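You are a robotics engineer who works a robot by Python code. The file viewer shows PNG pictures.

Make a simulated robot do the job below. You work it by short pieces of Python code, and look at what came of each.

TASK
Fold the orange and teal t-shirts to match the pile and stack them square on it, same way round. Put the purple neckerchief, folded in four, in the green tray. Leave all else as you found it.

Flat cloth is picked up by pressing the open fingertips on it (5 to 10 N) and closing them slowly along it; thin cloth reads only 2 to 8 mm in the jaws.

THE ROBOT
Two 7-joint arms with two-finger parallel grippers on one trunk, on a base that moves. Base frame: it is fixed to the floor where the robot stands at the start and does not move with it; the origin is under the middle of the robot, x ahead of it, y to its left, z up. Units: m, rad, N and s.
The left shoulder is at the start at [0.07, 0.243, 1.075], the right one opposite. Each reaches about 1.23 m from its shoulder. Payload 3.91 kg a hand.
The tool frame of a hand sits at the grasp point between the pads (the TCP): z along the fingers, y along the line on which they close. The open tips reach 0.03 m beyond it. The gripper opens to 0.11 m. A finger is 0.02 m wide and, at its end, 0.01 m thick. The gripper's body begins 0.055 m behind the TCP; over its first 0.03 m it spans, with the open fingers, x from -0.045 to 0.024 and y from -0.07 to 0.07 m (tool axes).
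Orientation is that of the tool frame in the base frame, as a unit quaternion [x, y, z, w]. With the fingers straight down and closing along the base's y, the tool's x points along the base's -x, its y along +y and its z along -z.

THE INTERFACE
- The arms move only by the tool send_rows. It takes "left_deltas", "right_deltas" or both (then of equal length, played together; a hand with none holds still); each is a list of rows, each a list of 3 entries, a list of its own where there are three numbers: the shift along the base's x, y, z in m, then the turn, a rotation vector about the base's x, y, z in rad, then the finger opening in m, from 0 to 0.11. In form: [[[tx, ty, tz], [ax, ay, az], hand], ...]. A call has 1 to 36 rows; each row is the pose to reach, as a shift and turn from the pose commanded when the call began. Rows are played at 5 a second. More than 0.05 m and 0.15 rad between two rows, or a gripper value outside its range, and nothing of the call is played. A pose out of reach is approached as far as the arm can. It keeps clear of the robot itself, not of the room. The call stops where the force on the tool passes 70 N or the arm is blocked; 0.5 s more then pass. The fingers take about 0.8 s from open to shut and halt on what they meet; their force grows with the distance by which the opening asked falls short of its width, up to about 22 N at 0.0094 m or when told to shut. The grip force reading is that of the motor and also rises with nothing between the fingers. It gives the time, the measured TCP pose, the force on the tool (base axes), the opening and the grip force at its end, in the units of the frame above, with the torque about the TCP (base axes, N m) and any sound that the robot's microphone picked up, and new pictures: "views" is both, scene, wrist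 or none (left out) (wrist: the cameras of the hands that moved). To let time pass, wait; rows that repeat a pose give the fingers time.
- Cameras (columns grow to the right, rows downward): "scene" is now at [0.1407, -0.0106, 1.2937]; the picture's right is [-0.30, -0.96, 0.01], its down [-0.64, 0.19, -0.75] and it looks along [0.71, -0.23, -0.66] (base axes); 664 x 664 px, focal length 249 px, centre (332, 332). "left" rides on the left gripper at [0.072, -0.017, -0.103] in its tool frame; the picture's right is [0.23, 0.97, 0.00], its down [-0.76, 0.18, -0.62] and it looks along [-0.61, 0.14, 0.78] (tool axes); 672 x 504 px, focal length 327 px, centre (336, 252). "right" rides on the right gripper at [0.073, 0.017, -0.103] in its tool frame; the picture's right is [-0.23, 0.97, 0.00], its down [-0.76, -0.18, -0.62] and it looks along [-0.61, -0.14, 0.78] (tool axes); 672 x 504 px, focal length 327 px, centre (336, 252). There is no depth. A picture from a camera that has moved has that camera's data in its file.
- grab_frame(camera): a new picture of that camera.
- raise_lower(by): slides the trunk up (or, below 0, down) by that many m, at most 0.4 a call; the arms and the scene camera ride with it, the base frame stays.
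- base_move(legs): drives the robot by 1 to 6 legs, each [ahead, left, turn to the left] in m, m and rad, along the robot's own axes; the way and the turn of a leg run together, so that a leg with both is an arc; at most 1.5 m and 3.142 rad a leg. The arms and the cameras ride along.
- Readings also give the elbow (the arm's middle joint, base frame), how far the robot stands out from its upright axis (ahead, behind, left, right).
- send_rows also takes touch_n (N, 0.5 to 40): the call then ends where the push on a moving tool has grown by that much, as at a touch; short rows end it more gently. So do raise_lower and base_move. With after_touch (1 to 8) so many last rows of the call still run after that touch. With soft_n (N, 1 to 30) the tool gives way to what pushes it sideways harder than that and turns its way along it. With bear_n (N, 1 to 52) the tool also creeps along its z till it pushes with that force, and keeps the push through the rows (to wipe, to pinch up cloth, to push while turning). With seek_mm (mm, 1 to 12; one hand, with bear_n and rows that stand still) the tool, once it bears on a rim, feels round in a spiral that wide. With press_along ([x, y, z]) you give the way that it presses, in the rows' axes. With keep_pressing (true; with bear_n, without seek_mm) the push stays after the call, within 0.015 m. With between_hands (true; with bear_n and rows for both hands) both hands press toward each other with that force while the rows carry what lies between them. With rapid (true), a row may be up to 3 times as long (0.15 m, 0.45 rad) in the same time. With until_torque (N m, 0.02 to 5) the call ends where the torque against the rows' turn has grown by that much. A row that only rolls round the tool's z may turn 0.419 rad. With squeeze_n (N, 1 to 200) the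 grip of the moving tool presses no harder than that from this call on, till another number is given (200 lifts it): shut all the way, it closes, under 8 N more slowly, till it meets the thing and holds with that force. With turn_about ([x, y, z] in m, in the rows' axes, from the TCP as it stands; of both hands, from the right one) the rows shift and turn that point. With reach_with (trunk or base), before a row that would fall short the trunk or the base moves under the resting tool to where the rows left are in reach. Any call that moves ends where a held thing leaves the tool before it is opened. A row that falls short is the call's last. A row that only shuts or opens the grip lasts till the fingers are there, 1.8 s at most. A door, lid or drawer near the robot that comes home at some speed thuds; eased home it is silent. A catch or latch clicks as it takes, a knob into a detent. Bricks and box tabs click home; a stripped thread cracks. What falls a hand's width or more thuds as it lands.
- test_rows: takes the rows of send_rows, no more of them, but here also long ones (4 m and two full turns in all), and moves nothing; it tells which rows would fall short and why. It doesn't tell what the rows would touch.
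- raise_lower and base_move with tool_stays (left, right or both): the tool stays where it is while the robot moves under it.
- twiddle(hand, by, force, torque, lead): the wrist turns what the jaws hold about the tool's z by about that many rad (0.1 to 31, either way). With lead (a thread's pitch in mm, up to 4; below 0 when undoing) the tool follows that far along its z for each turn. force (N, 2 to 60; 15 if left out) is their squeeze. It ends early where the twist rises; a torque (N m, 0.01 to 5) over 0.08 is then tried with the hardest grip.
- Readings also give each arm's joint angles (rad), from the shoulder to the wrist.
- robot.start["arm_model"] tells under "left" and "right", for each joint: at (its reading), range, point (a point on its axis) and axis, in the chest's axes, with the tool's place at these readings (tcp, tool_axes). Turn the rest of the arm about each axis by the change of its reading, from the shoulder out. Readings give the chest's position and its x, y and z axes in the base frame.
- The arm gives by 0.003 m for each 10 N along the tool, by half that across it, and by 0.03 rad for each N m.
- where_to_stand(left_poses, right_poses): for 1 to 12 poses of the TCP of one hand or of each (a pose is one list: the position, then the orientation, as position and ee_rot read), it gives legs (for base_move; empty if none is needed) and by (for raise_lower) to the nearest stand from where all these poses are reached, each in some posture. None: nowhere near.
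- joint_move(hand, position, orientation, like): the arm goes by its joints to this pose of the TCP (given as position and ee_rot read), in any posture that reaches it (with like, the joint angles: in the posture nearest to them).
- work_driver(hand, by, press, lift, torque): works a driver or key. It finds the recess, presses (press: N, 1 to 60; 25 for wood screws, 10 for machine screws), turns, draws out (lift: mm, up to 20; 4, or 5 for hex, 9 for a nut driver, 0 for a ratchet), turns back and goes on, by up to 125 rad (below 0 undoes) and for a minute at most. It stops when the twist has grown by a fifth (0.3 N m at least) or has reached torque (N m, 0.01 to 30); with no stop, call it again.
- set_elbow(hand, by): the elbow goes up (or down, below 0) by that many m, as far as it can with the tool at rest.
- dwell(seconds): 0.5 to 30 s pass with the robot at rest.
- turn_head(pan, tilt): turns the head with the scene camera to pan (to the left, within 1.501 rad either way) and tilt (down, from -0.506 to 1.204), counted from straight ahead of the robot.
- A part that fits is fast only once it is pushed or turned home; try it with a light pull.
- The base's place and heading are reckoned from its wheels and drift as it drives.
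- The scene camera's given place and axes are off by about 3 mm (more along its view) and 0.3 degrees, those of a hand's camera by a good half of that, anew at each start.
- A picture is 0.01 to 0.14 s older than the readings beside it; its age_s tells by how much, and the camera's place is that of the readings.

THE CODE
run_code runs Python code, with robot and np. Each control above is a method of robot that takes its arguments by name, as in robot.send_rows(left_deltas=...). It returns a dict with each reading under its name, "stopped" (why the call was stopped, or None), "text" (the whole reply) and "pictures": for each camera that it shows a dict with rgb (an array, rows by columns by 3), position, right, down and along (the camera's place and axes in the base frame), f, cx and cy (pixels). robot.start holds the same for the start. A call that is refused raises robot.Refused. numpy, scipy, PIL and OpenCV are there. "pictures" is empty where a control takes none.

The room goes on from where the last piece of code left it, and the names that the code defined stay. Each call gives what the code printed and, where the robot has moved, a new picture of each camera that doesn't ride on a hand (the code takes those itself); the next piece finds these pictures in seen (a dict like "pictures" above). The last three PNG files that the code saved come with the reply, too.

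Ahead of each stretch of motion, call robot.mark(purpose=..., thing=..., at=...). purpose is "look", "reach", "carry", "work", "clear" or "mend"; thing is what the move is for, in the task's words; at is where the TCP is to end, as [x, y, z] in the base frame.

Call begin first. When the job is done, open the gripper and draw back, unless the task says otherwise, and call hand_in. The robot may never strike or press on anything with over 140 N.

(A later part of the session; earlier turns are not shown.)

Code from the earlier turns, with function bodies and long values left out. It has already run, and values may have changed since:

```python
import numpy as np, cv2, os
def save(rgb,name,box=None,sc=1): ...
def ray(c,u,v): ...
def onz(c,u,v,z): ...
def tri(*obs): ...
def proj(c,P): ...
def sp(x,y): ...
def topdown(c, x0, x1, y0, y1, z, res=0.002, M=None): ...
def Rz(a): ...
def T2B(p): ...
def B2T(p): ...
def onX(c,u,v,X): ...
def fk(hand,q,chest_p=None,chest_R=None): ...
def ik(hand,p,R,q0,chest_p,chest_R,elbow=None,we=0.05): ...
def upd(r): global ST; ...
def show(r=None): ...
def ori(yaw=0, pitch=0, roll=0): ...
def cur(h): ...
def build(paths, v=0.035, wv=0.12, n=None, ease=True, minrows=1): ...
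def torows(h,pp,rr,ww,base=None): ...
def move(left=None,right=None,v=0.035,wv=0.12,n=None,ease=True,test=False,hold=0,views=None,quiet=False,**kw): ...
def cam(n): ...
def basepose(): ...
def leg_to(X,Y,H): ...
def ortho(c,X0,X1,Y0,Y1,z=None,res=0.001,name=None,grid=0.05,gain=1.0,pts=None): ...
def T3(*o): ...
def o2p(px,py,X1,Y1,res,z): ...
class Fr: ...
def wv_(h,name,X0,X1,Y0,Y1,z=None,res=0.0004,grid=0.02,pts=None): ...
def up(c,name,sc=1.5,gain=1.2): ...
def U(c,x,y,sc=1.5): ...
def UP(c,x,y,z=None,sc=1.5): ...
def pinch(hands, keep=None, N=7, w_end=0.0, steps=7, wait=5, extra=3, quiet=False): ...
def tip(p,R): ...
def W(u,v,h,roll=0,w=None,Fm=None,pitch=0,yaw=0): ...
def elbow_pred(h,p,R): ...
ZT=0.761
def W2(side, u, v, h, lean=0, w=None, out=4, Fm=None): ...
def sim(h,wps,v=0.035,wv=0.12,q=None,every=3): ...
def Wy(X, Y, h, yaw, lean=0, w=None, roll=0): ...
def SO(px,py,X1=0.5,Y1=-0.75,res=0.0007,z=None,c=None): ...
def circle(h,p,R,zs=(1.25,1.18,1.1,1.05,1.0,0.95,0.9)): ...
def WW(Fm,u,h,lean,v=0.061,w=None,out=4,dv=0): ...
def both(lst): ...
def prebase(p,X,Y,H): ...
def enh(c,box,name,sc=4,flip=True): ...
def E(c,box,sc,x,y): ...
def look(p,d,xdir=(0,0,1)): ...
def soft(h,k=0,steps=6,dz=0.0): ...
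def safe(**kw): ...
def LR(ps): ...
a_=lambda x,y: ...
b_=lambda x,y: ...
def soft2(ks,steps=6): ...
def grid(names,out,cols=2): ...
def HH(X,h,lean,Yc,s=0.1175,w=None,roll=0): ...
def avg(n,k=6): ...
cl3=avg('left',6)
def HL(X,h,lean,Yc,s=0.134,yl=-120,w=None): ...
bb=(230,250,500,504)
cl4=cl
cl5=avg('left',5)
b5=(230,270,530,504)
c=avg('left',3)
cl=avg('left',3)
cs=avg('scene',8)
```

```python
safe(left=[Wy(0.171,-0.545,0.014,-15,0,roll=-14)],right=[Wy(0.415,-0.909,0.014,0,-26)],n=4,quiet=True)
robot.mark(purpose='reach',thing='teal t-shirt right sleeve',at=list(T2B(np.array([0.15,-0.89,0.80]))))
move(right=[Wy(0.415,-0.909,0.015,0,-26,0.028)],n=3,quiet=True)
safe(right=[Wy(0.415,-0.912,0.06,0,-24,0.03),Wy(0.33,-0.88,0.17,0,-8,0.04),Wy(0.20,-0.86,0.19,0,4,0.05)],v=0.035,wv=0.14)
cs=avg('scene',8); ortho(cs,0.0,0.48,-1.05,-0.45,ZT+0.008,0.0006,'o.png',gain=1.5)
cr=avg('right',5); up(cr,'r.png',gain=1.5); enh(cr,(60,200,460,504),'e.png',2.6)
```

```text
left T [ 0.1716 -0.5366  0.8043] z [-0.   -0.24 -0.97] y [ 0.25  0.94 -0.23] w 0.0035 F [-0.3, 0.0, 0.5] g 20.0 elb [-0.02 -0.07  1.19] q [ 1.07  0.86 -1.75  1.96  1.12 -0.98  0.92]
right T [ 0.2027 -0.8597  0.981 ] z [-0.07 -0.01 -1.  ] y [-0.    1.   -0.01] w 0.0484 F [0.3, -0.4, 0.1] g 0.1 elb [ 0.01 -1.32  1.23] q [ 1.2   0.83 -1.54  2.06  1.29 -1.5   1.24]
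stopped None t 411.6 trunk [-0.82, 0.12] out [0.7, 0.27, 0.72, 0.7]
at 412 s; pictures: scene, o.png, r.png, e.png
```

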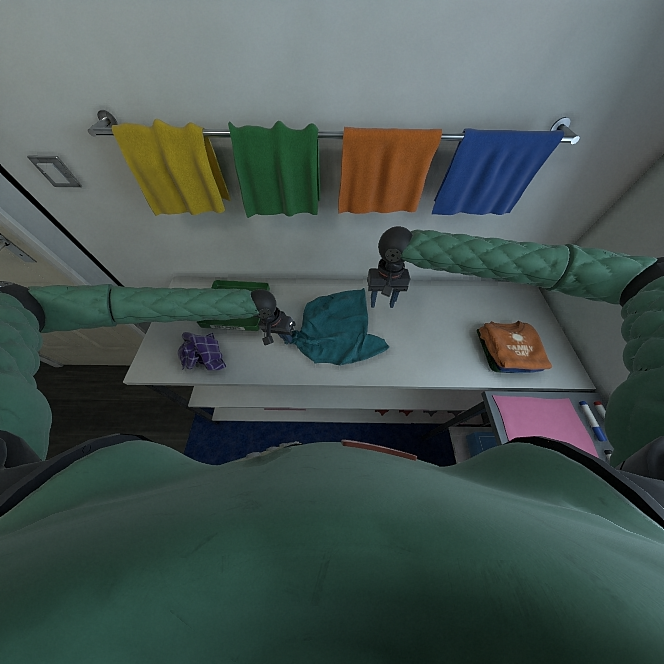

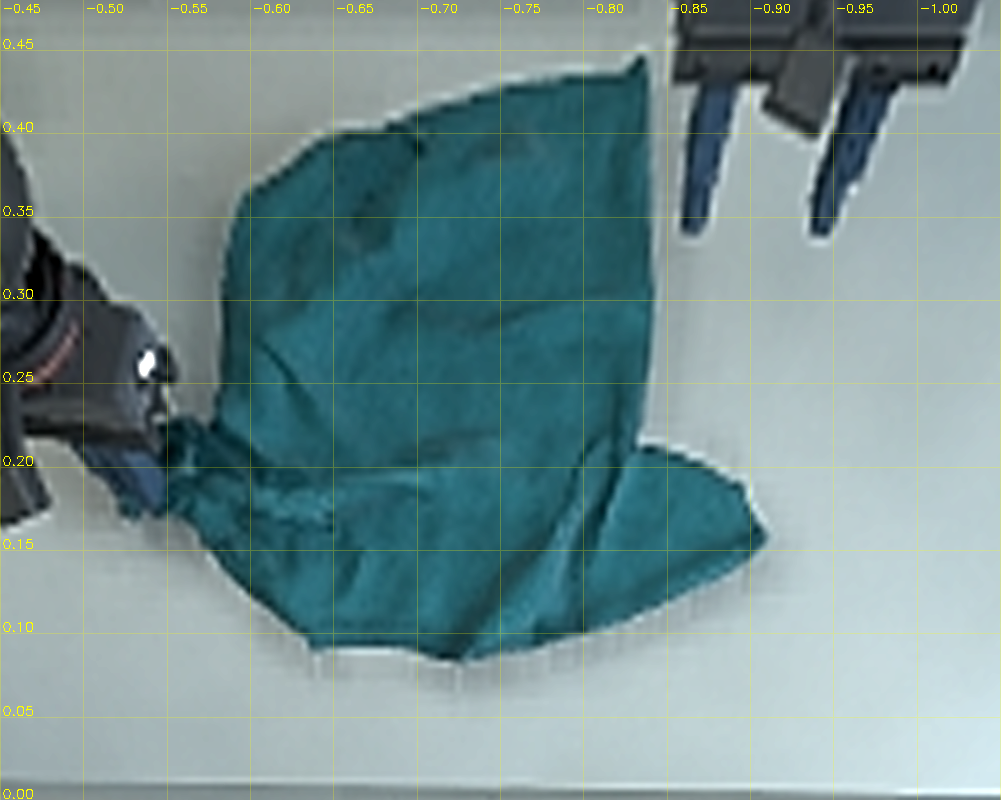

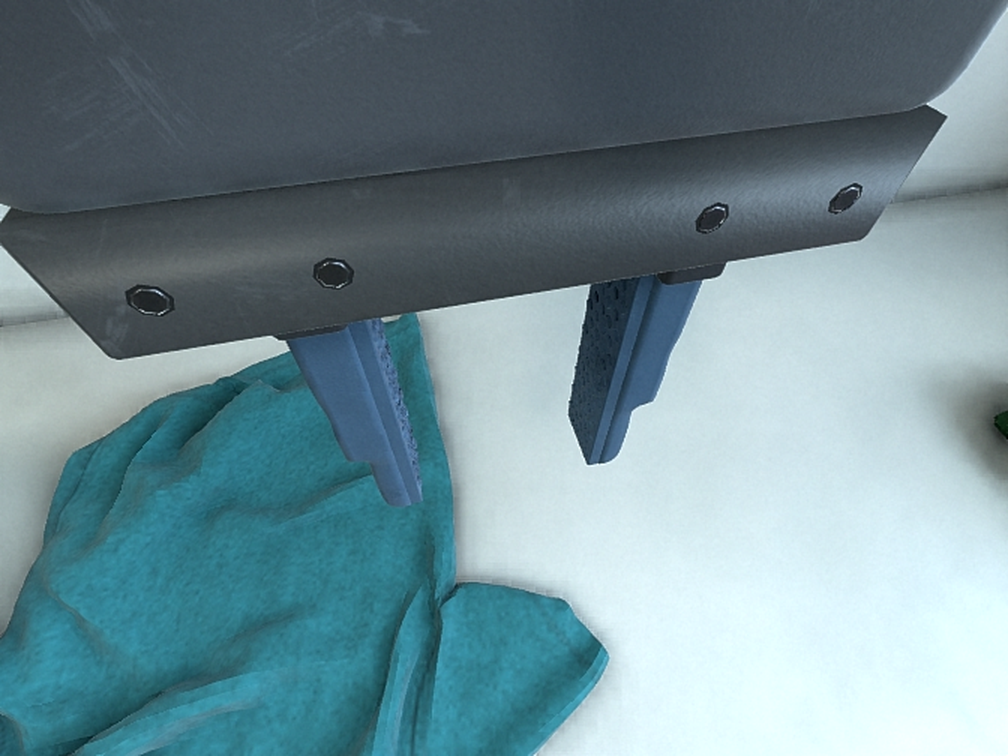

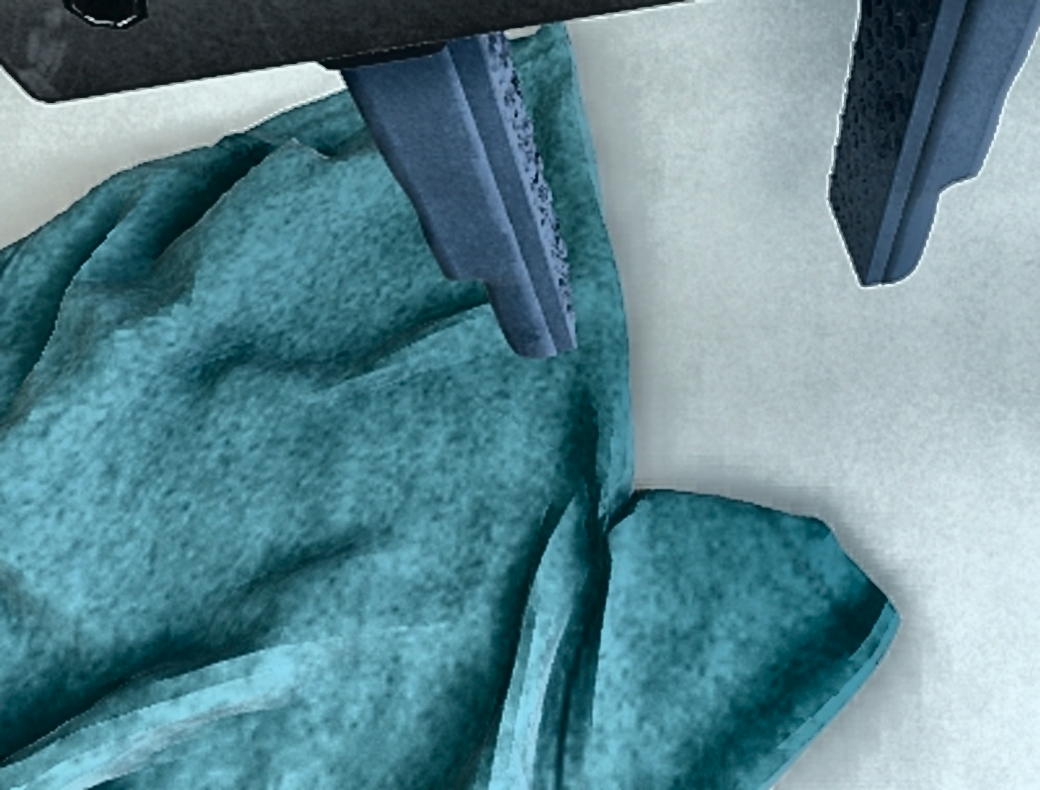

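```python
cr=avg('right',16); enh(cr,(0,225,240,450),'e.png',4.4)
cs=avg('scene',16); enh(cs,(285,280,395,372),'s.png',9,flip=False)
cl=avg('left',5); up(cl,'l.png',gain=1.4)
for n,p in dict(tip=(607,655),c=(567,600),notch=(455,583),hemR=(412,313),hemL=(68,456),b=(160,400),pit=(15,610)).items(): print(n,UP(cr,*p,ZT+0.005))
```

```text
tip [ 0.1513 -0.9142  0.766 ]
c [ 0.1847 -0.9004  0.766 ]
notch [ 0.2095 -0.8353  0.766 ]
hemR [ 0.4387 -0.8369  0.766 ]
hemL [ 0.354 -0.583  0.766]
b [ 0.3898 -0.6382  0.766 ]
pit [ 0.2525 -0.5788  0.766 ]
at 412 s; pictures: e.png, s.png, l.png
```

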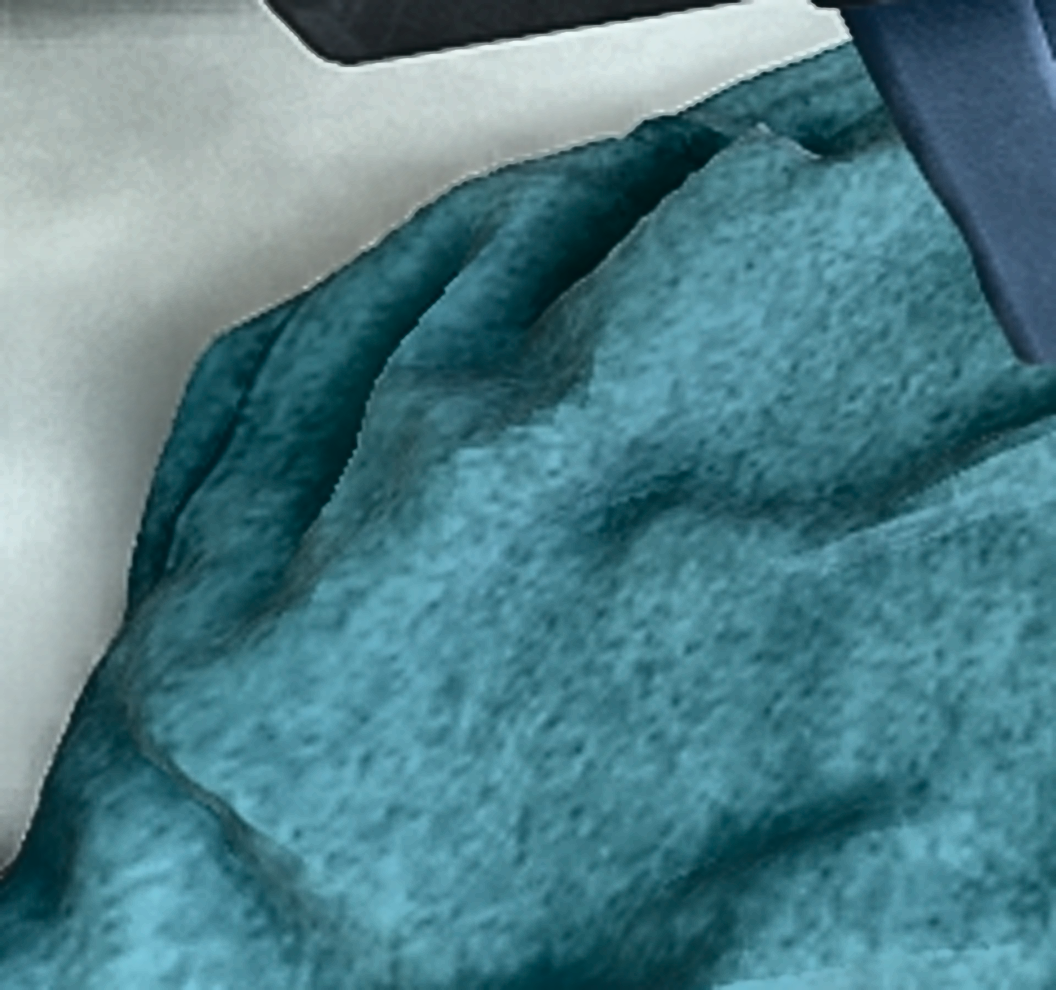

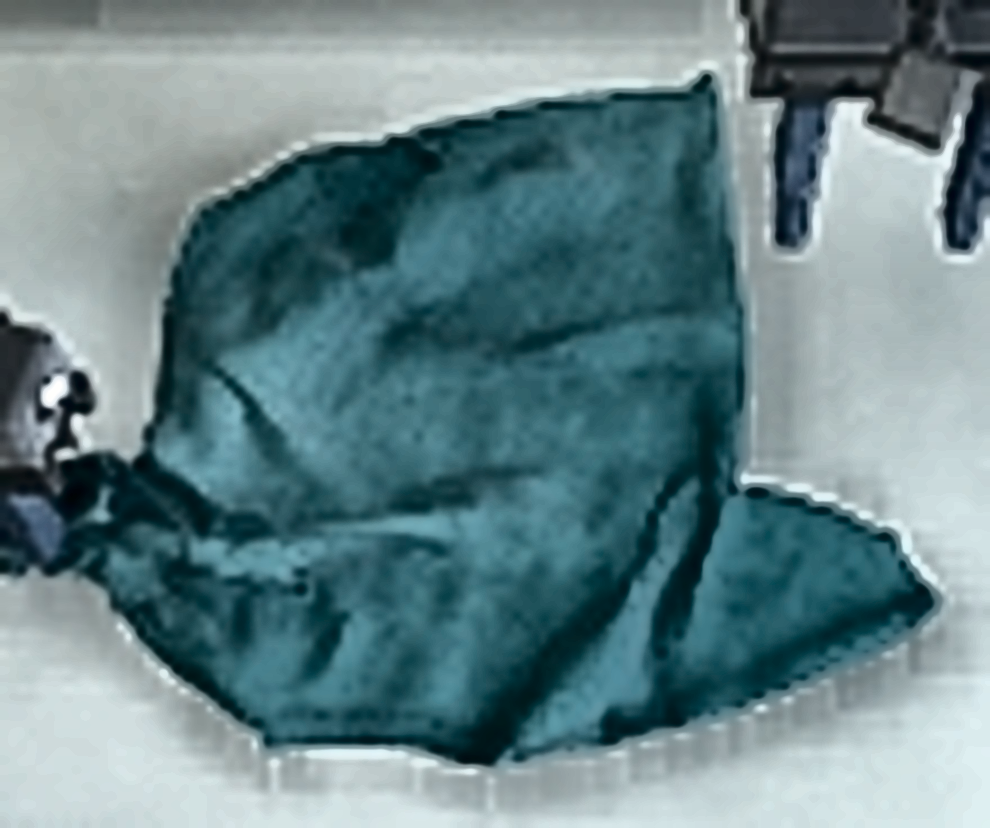

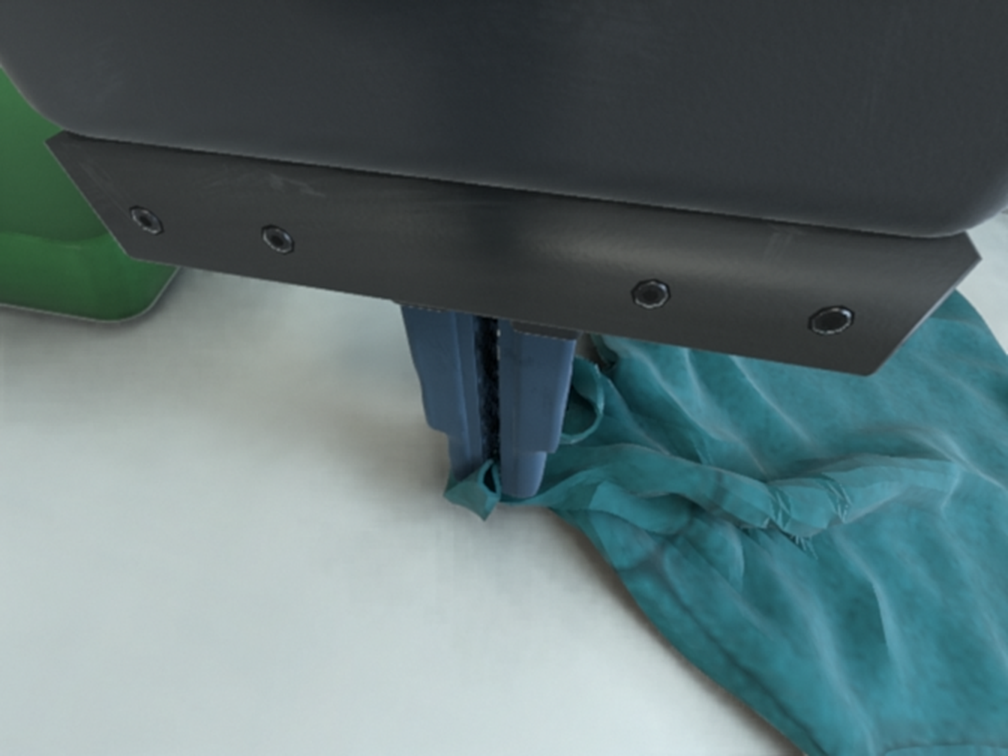

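```python
enh(cl5,(140,200,290,400),'e.png',5.5)
enh(cl4,(300,205,420,320),'f.png',7)
enh(cl3,(290,370,430,504),'g.png',6)
```

```text
at 412 s; pictures: e.png, f.png, g.png
```

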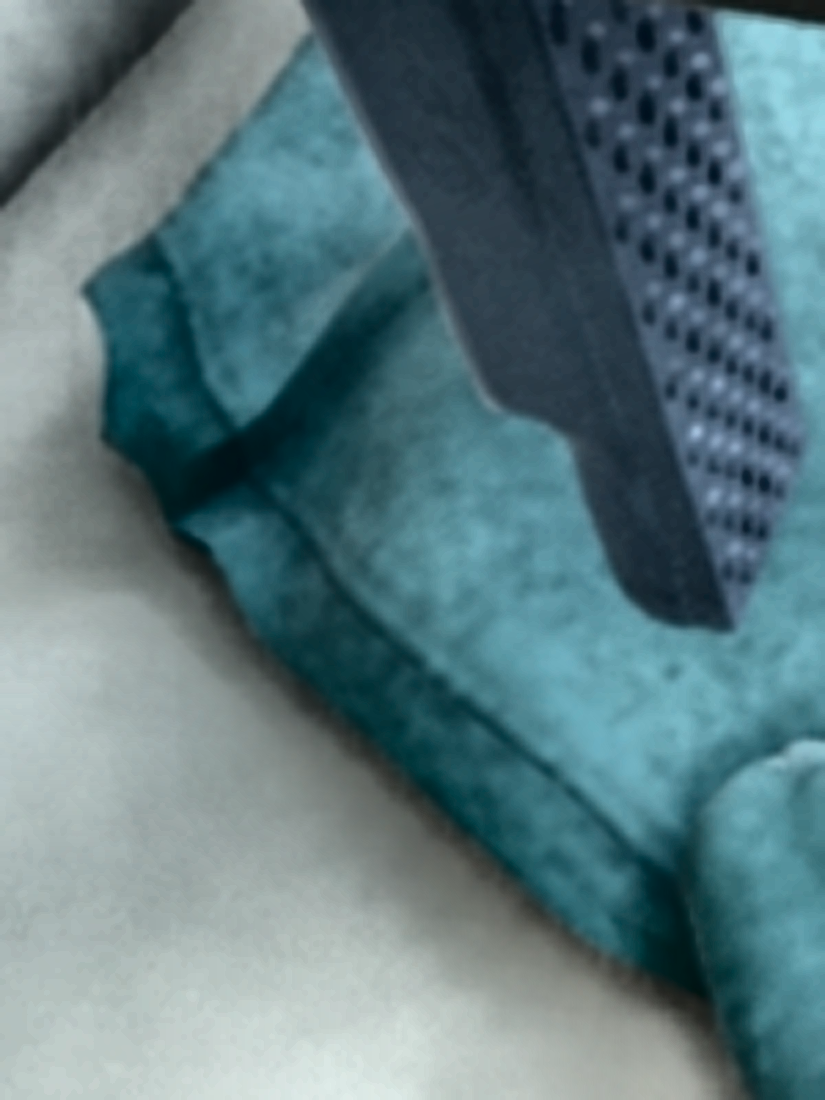

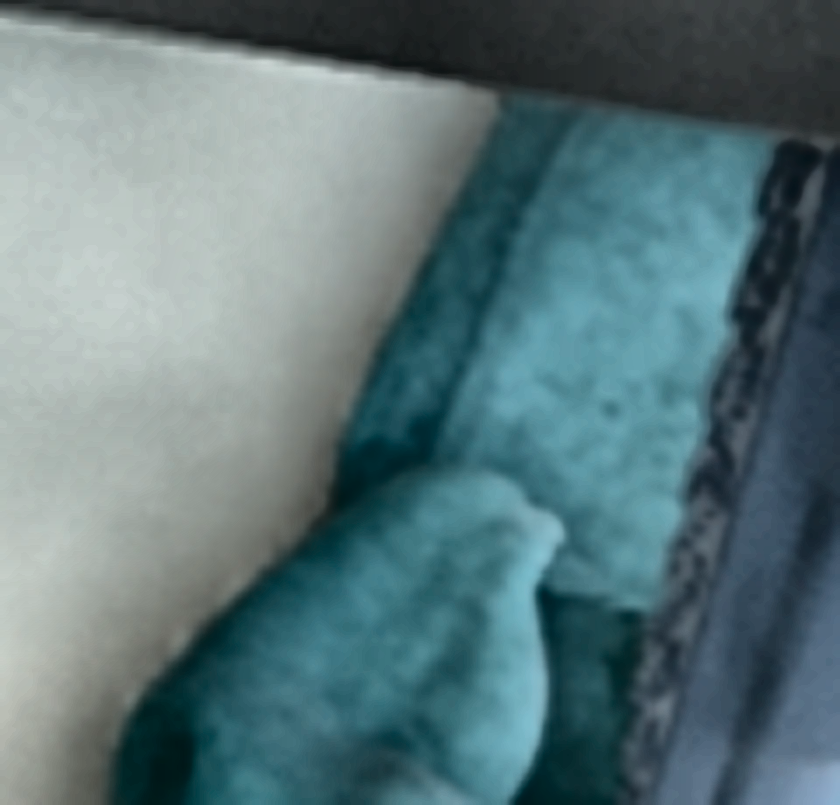

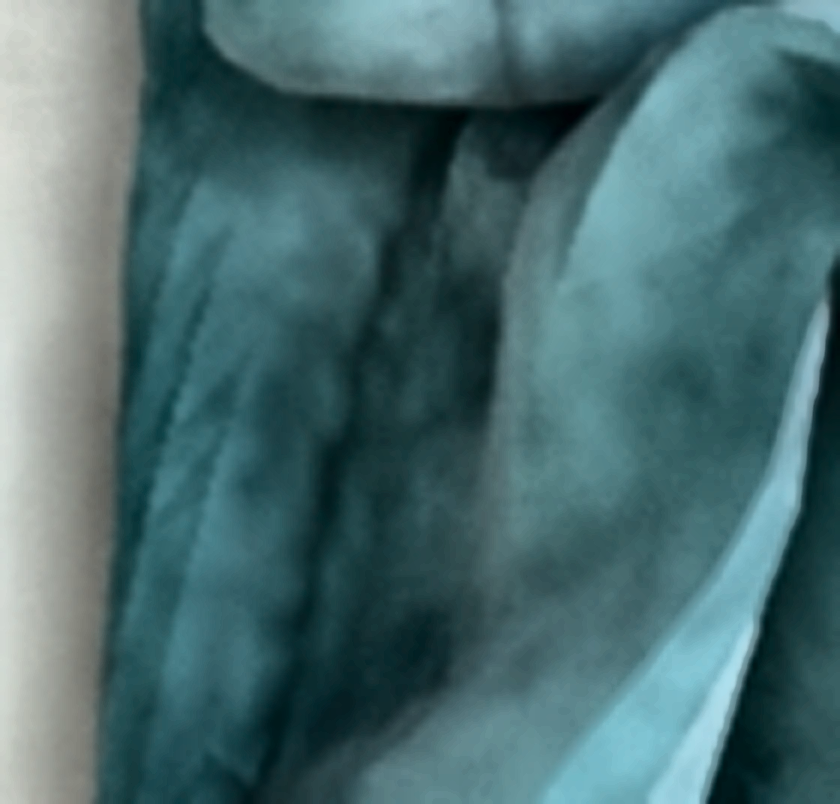

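```python
robot.mark(purpose='mend',thing='teal t-shirt shoulders',at=list(T2B(np.array([0.12,-0.70,0.80]))))
safe(left=[Wy(0.16,-0.515,0.012,-15,0,roll=-16)],n=4,quiet=True)
move(left=[Wy(0.16,-0.515,0.013,-15,0,0.03,roll=-16)],n=3,quiet=True)
safe(left=[Wy(0.16,-0.51,0.05,-25,0,0.035,roll=-12),Wy(0.135,-0.575,0.10,-115,-3,0.04,roll=-3)],right=[Wy(0.17,-0.85,0.16,30,2,0.045),Wy(0.115,-0.82,0.10,95,-3,0.04,roll=3)],v=0.035,wv=0.14)
cs=avg('scene',8); ortho(cs,0.0,0.48,-1.05,-0.45,ZT+0.008,0.0006,'o.png',gain=1.5)
cl=avg('left',4); cr=avg('right',4); up(cl,'l.png',gain=1.4); up(cr,'r.png',gain=1.5)
```

```text
left T [ 0.1342 -0.5733  0.891 ] z [ 0.05 -0.05 -1.  ] y [ 0.91 -0.41  0.07] w 0.0394 F [-0.2, 0.0, -0.1] g 0.0 elb [ 0.05 -0.11  1.27] q [ 1.36  0.77 -1.98  2.15  1.05 -1.16 -0.48]
right T [ 0.1136 -0.8222  0.8902] z [ 0.04  0.05 -1.  ] y [-0.99 -0.09 -0.05] w 0.0396 F [0.2, -0.6, 0.1] g 0.0 elb [ 0.02 -1.31  1.22] q [ 1.2   0.8  -1.81  2.18  1.   -1.27 -0.17]
stopped None t 419.3 trunk [-0.82, 0.12] out [0.61, 0.27, 0.68, 0.69]
at 419 s; pictures: scene, o.png, l.png, r.png
```

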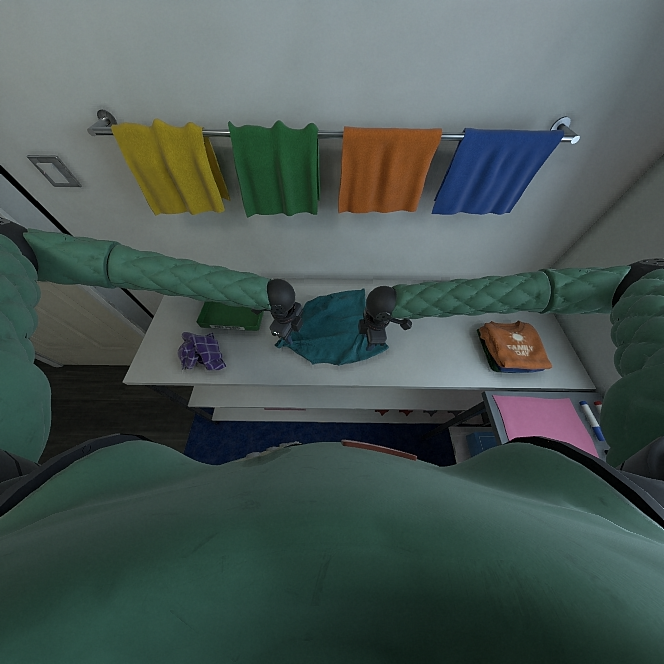

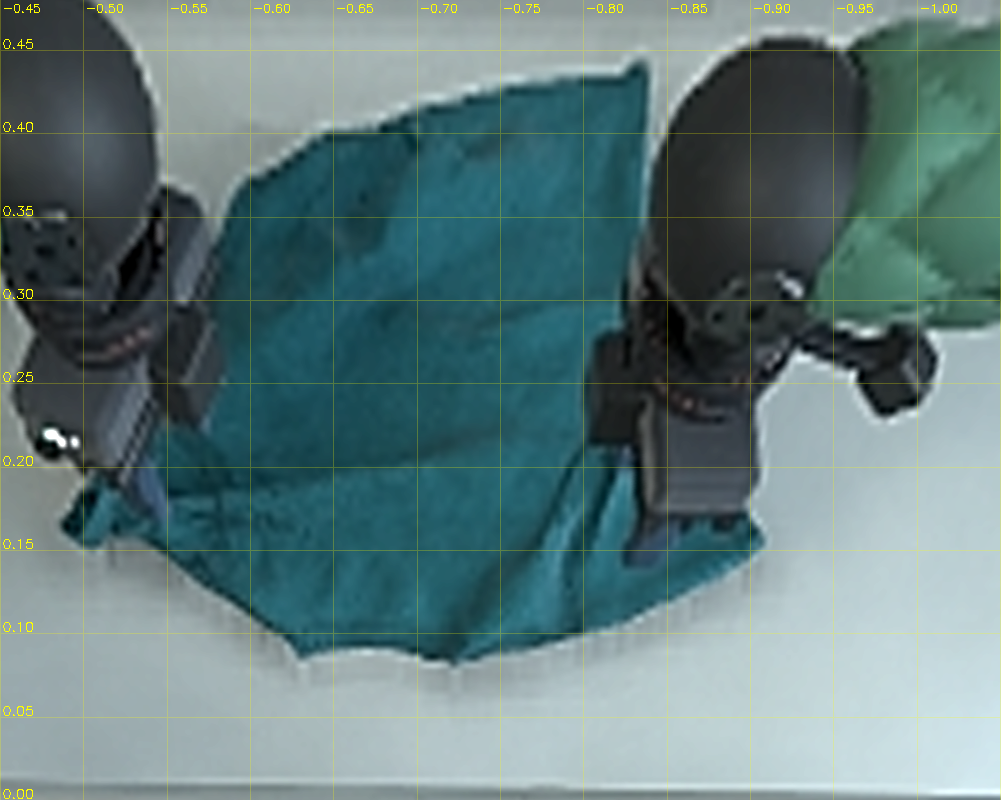

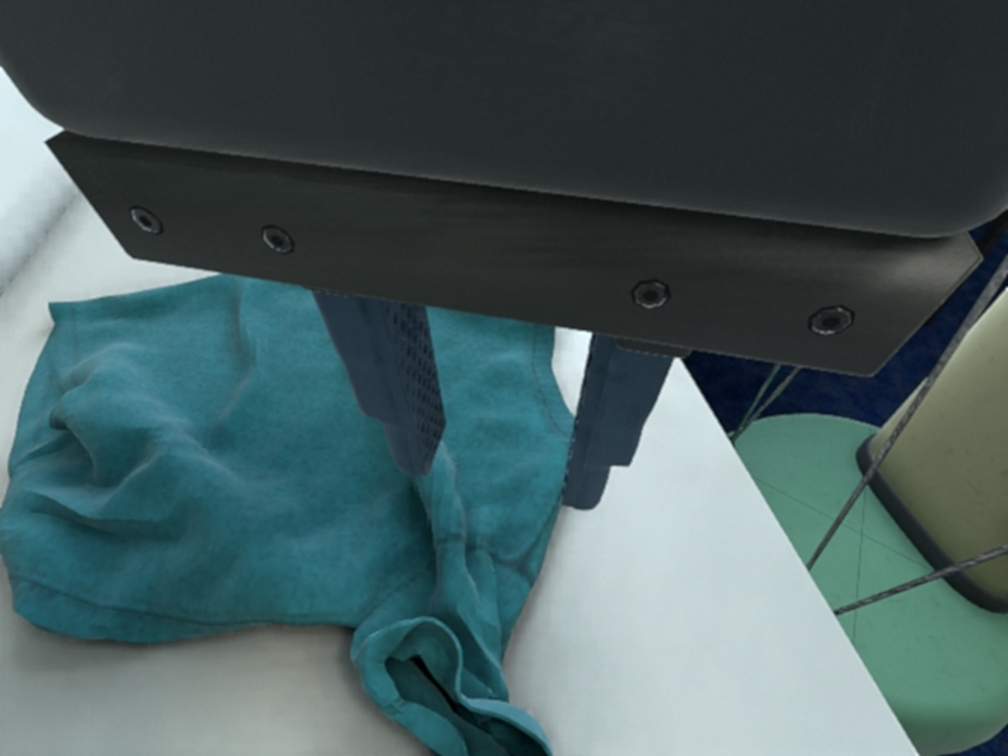

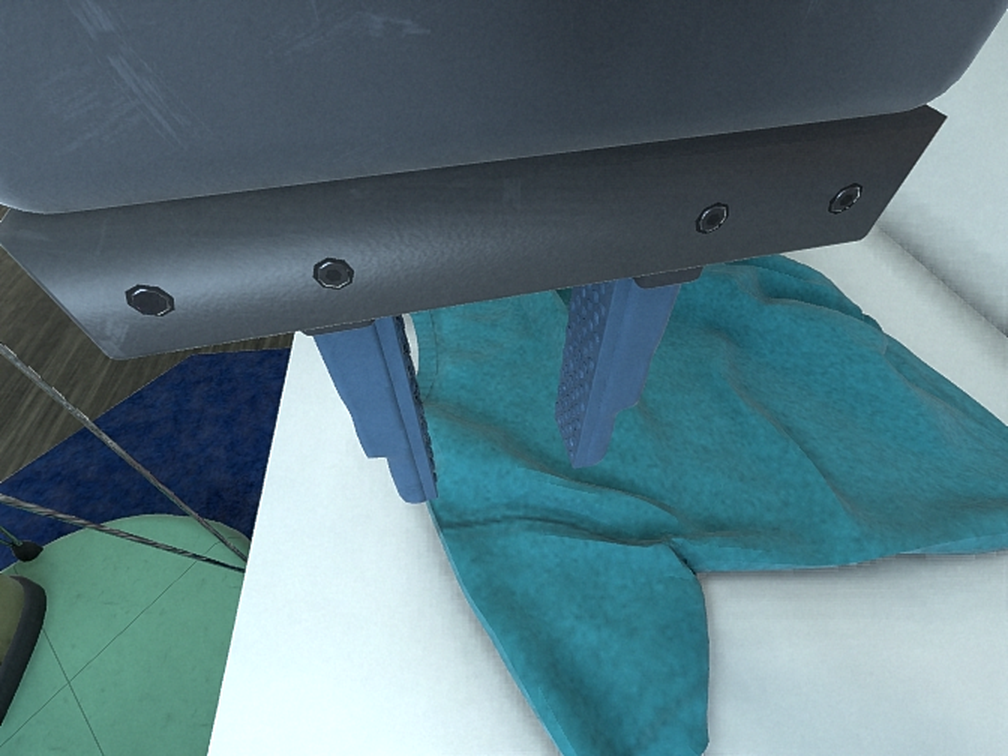

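```python
for n,p in dict(sh=(525,570),e0=(533,588),e1=(555,530),e2=(510,635),ridge=(455,545),pit=(355,627)).items(): print('L',n,UP(cl,*p,ZT+0.005))
for n,p in dict(sh=(440,527),e1=(425,480),e2=(470,605),pit=(697,572),pleat=(520,517),pleat2=(530,487)).items(): print('R',n,UP(cr,*p,ZT+0.005))
enh(cl,(220,290,420,504),'e.png',4.5)
```

```text
L sh [ 0.133  -0.5734  0.766 ]
L e0 [ 0.1313 -0.565   0.766 ]
L e1 [ 0.1148 -0.5886  0.766 ]
L e2 [ 0.1453 -0.5486  0.766 ]
L ridge [ 0.1627 -0.5921  0.766 ]
L pit [ 0.2099 -0.566   0.766 ]
R sh [ 0.0913 -0.7966  0.766 ]
R e1 [ 0.0851 -0.7703  0.766 ]
R e2 [ 0.1022 -0.8336  0.766 ]
R pit [ 0.2065 -0.8327  0.766 ]
R pleat [ 0.1302 -0.7962  0.766 ]
R pleat2 [ 0.1379 -0.7807  0.766 ]
at 419 s; pictures: e.png
```

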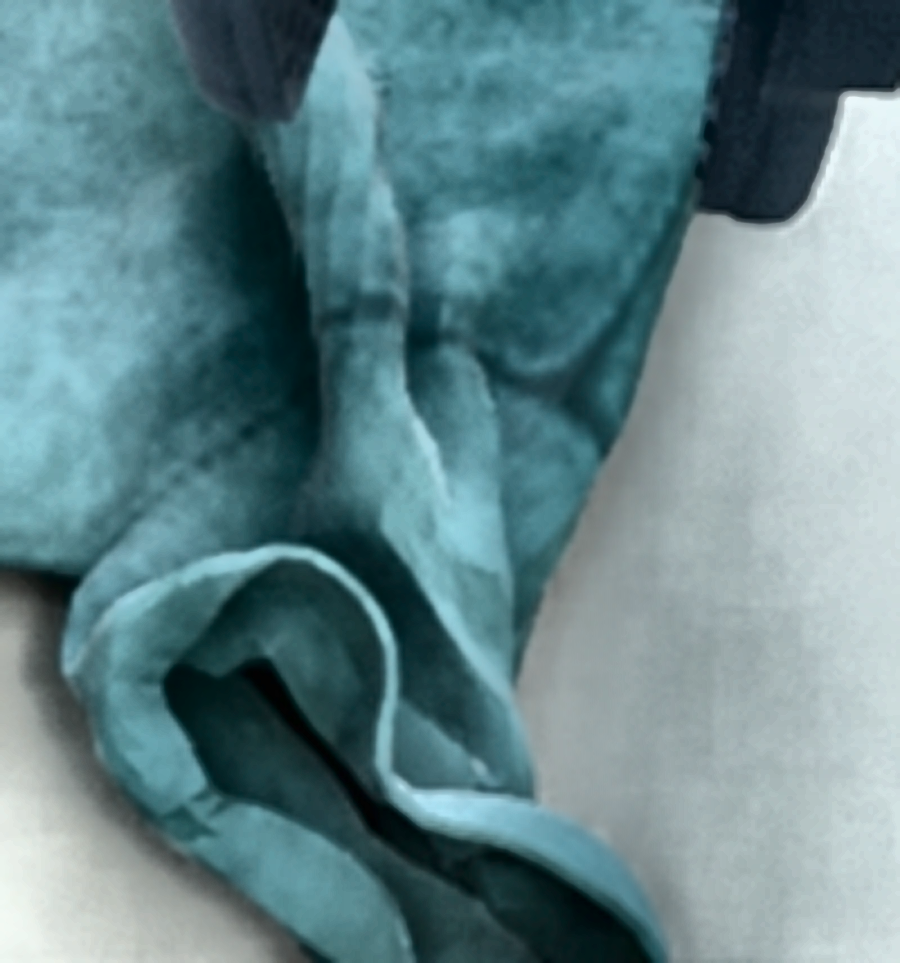

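```python
safe(left=[Wy(0.130,-0.587,0.04,-125,0,0.03),Wy(0.130,-0.589,0.009,-125,0,0.03)],right=[Wy(0.102,-0.79,0.04,103,0,0.03),Wy(0.102,-0.786,0.009,103,0,0.03)],v=0.025,quiet=True)
pinch(['left','right'],keep={'left':1,'right':-1})
pl=cur('left')[0]; pr=cur('right')[0]; print(pl,pr)
safe(left=[Wy(pl[0]+0.005,pl[1],0.03,-118,-4),Wy(0.15,-0.61,0.085,-100,-12)],right=[Wy(pr[0]+0.012,pr[1]-0.008,0.03,100,-4),Wy(0.15,-0.83,0.085,95,-12)],v=0.025)
cs=avg('scene',4); save(np.asarray(cs['rgb'])*1.3,'s.png',(250,260,430,400),5)
cl=avg('left',2); cr=avg('right',2); up(cl,'l.png',gain=1.4); up(cr,'r.png',gain=1.5)
```

```text
left T [ 0.1399 -0.5969  0.7922] z [-0. -0. -1.] y [ 0.81 -0.58  0.  ] w 0.0035 F [-1.8, 0.4, 6.7] g 4.3 elb [ 0.08 -0.16  1.23] q [ 1.27  0.64 -2.04  1.97  1.04 -1.1  -0.67]
right T [ 0.1135 -0.7835  0.7936] z [ 0.  0. -1.] y [-0.97 -0.22 -0.  ] w 0.0046 F [0.0, -0.3, 6.8] g 2.3 elb [ 0.05 -1.25  1.17] q [ 1.12  0.66 -1.88  2.01  0.96 -1.23 -0.28]
stopped None t 428.8 trunk [-0.82, 0.12] out [0.62, 0.27, 0.63, 0.64]
[ 0.1399 -0.5969  0.7922] [ 0.1135 -0.7835  0.7936]
left T [ 0.1434 -0.6093  0.8723] z [ 0.21  0.   -0.98] y [ 0.96 -0.17  0.2 ] w 0.0033 F [0.2, -0.7, -0.3] g 3.5 elb [ 0.07 -0.14  1.23] q [ 1.27  0.69 -1.94  2.14  0.83 -1.26 -0.09]
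right T [ 0.1442 -0.8296  0.8725] z [ 0.21 -0.   -0.98] y [-0.97 -0.09 -0.21] w 0.0024 F [-0.1, 0.9, 0.0] g 22.0 elb [ 0.02 -1.3   1.21] q [ 1.19  0.78 -1.84  2.16  0.8  -1.29 -0.11]
stopped None t 430.3 trunk [-0.82, 0.12] out [0.61, 0.27, 0.65, 0.69]
at 431 s; pictures: scene, s.png, l.png, r.png
```

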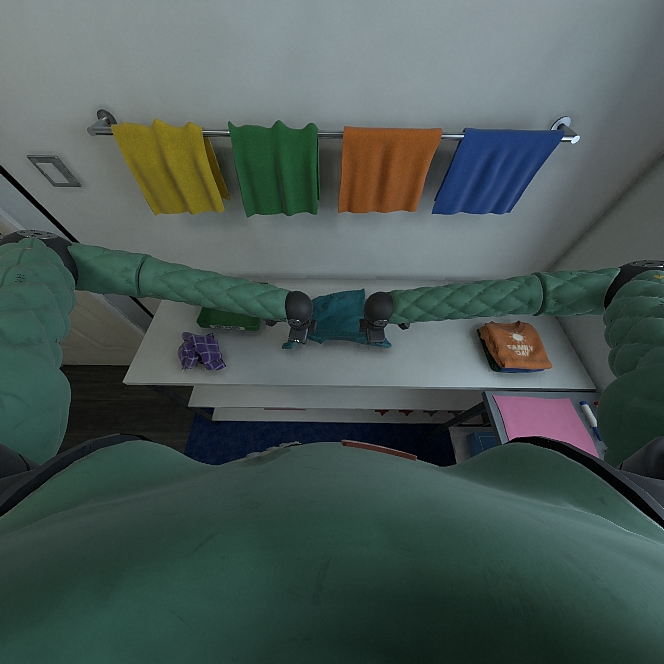

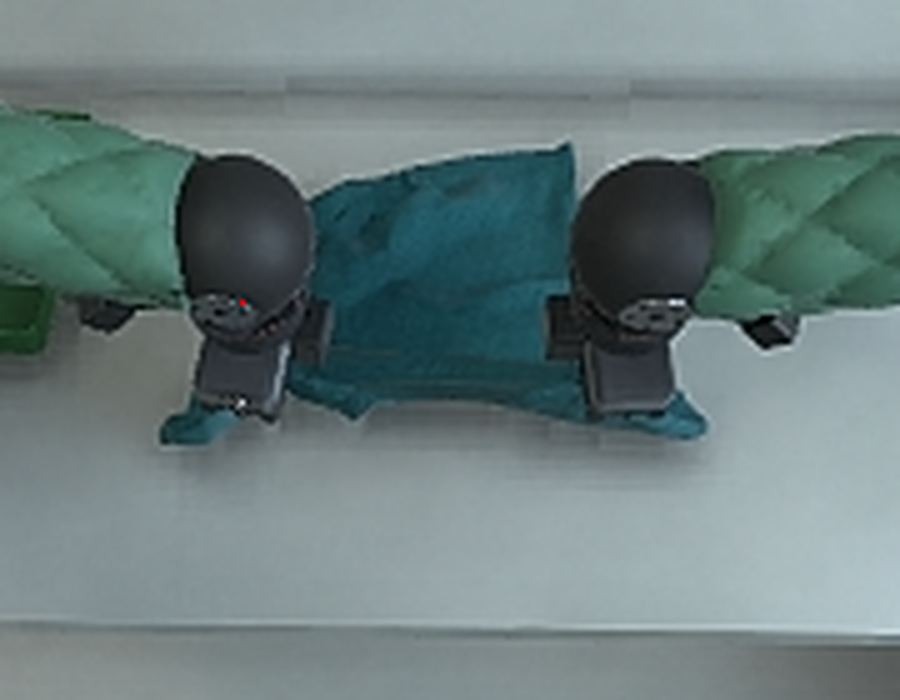

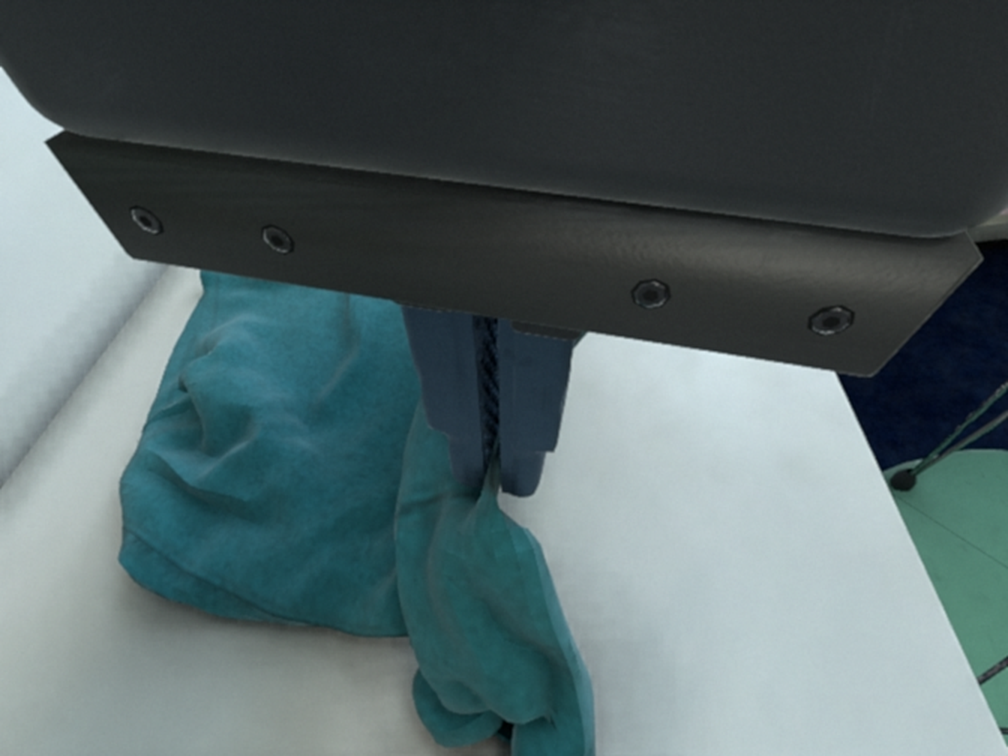

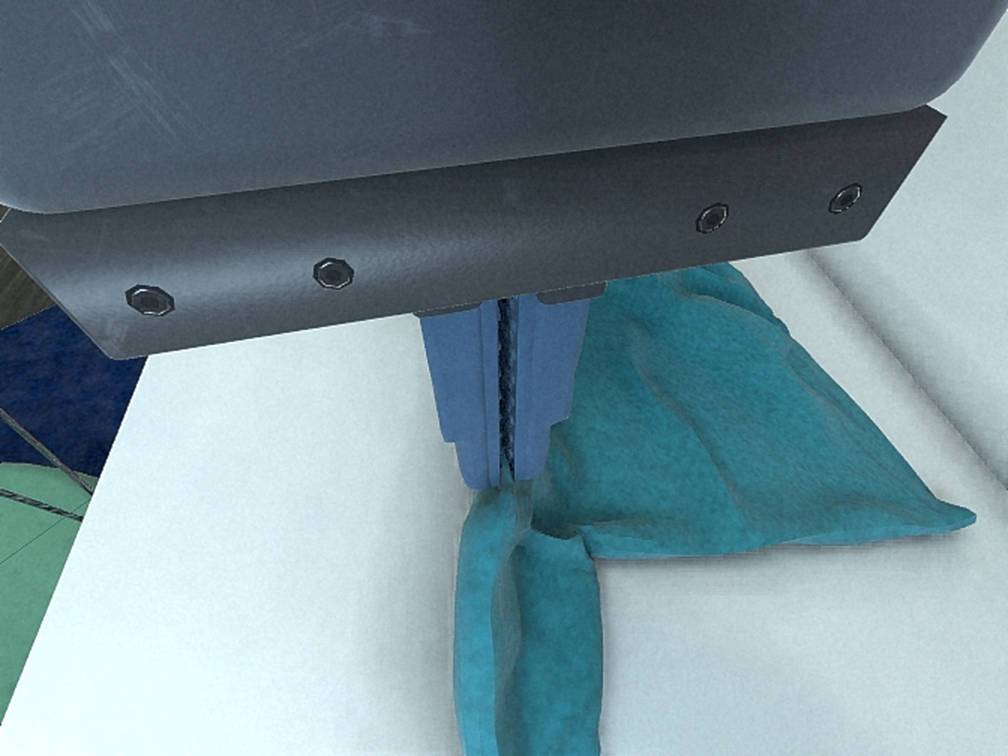

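```python
def HS(X,h,lean,Yc=-0.76,s=0.108,w=None,yl=-92,yr=92): return Wy(X,Yc+s,h,yl,lean,w,-3),Wy(X,Yc-s,h,yr,lean,w,3)
robot.mark(purpose='carry',thing='teal t-shirt',at=list(T2B(np.array([0.28,-0.76,1.2]))))
lst=[HS(0.21,0.22,-22,-0.735),HS(0.28,0.34,-33,-0.755),HS(0.30,0.42,-40)]
safe(**both(lst),v=0.035)
robot.dwell(seconds=1.0)
cs=avg('scene',4); save(np.asarray(cs['rgb'])*1.4,'s.png',(250,190,450,370),5)
cl=avg('left',2); cr=avg('right',2); up(cl,'l.png',gain=1.4); up(cr,'r.png',gain=1.5)
```

```text
left T [ 0.28   -0.6499  1.2037] z [ 0.64 -0.05 -0.76] y [ 0.76 -0.03  0.65] w 0.0033 F [-0.1, -0.6, -0.6] g 3.7 elb [ 0.09 -0.14  1.39] q [ 1.62  0.69 -1.67  2.22  0.85 -1.44 -0.01]
right T [ 0.2809 -0.8698  1.2036] z [ 0.65  0.05 -0.76] y [-0.76 -0.03 -0.65] w 0.0024 F [-0.2, 0.2, -0.8] g 22.2 elb [-0.   -1.36  1.36] q [ 1.56  0.94 -1.6   2.28  0.84 -1.35 -0.19]
stopped None t 434.2 trunk [-0.82, 0.12] out [0.73, 0.27, 0.64, 0.74]
at 435 s; pictures: scene, s.png, l.png, r.png
```

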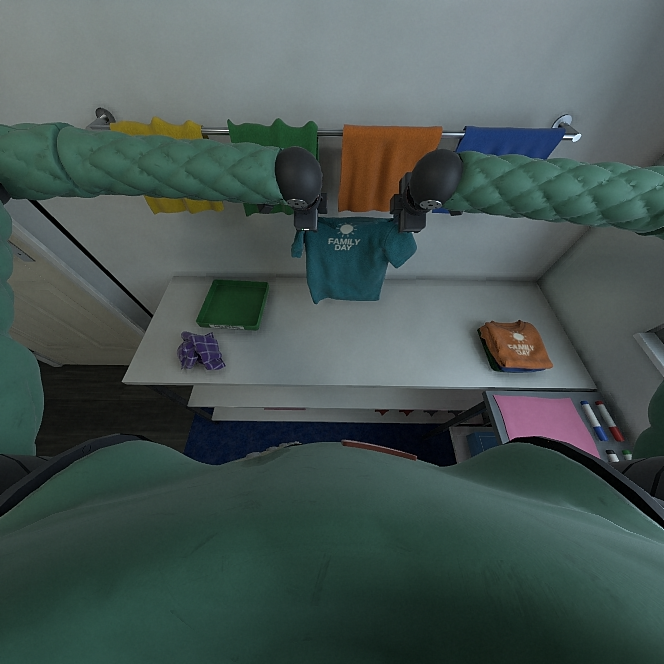

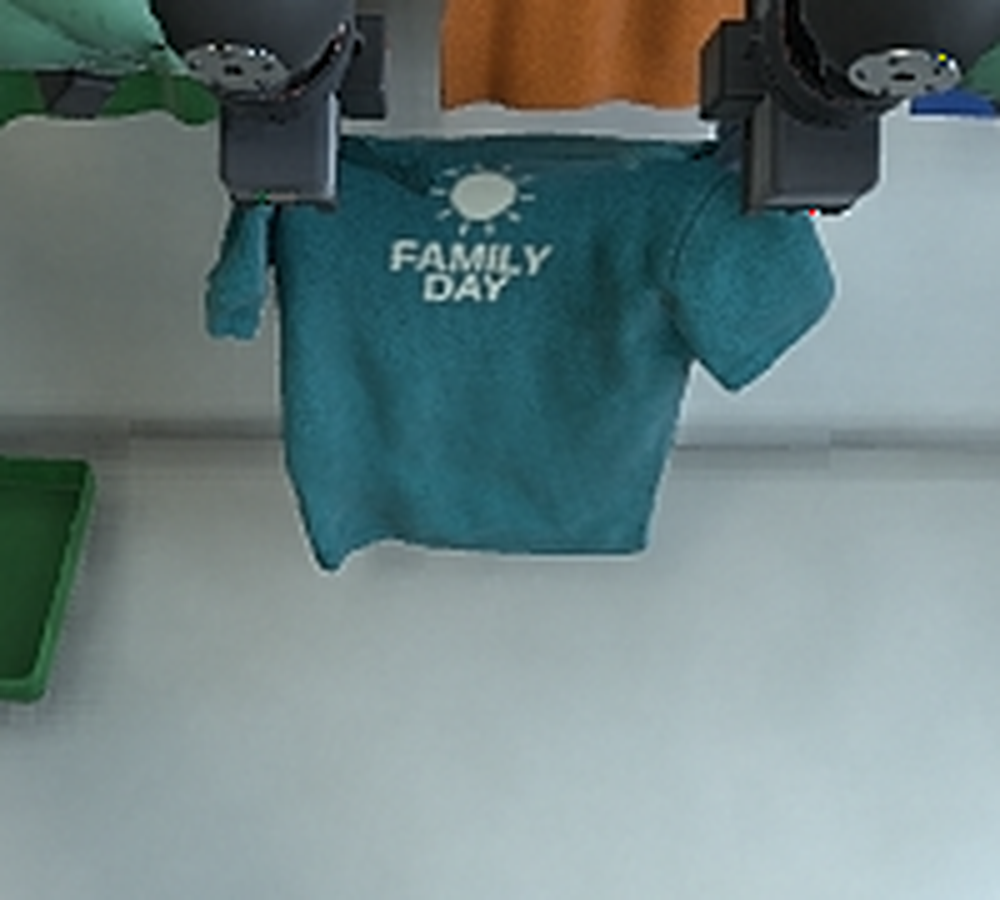

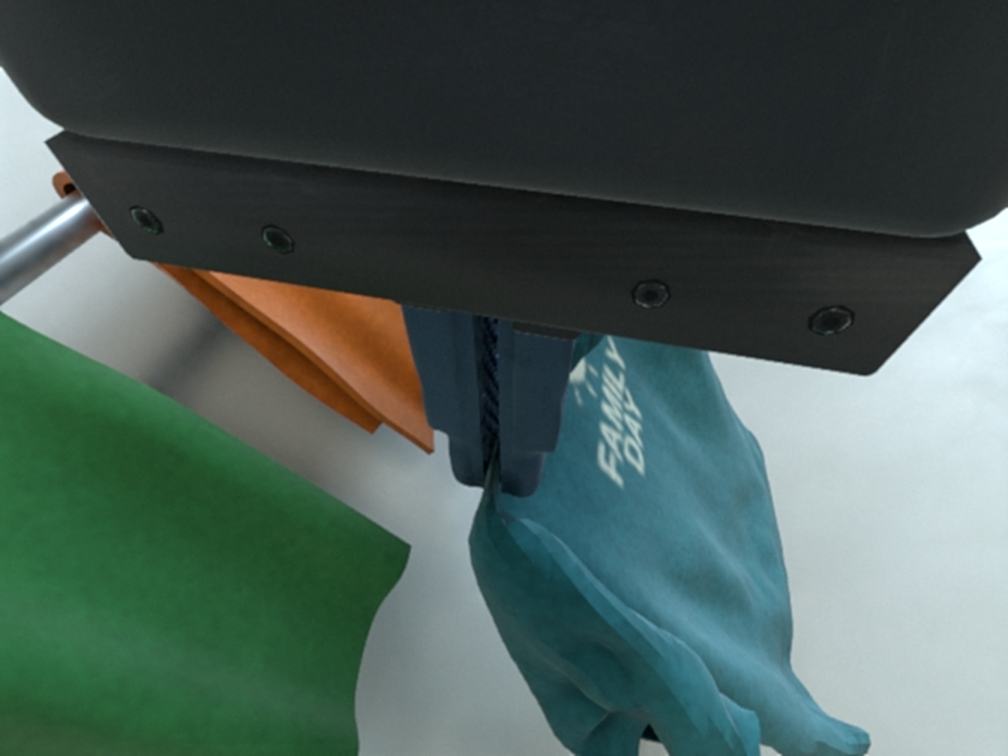

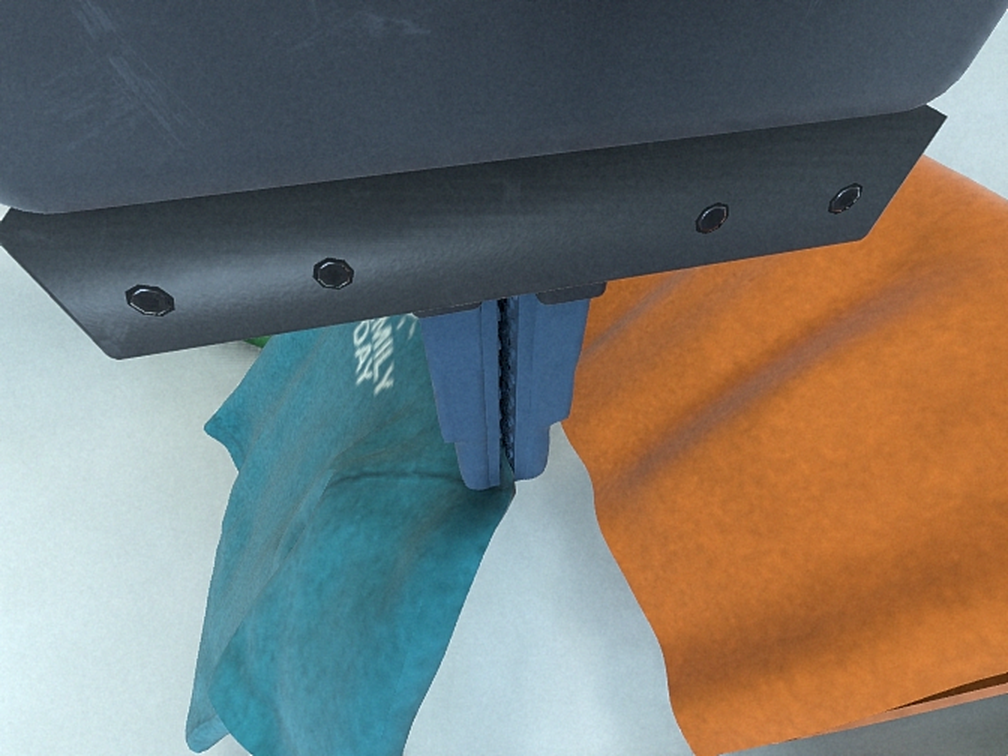

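```python
cs=avg('scene',4); cl=avg('left',2); cr=avg('right',2)
save(np.asarray(cs['rgb'])*1.4,'s.png',(250,190,450,370),5); up(cl,'l.png',gain=1.4); up(cr,'r.png',gain=1.5)
print('hemL',T3((cs,250+330/5,190+572/5),U(cr,205,428)),T3((cs,250+330/5,190+572/5),U(cl,866,738)),T3(U(cr,205,428),U(cl,866,738)))
print('hemR',T3((cs,250+646/5,190+550/5),U(cr,190,748)))
```

```text
hemL (array([ 0.2733, -0.6448,  0.8627]), 0.0027) (array([ 0.2756, -0.6444,  0.8643]), 0.0014) (array([ 0.2742, -0.6462,  0.8614]), 0.0025)
hemR (array([ 0.3103, -0.8787,  0.8449]), 0.0011)
at 435 s; pictures: s.png, l.png, r.png
```

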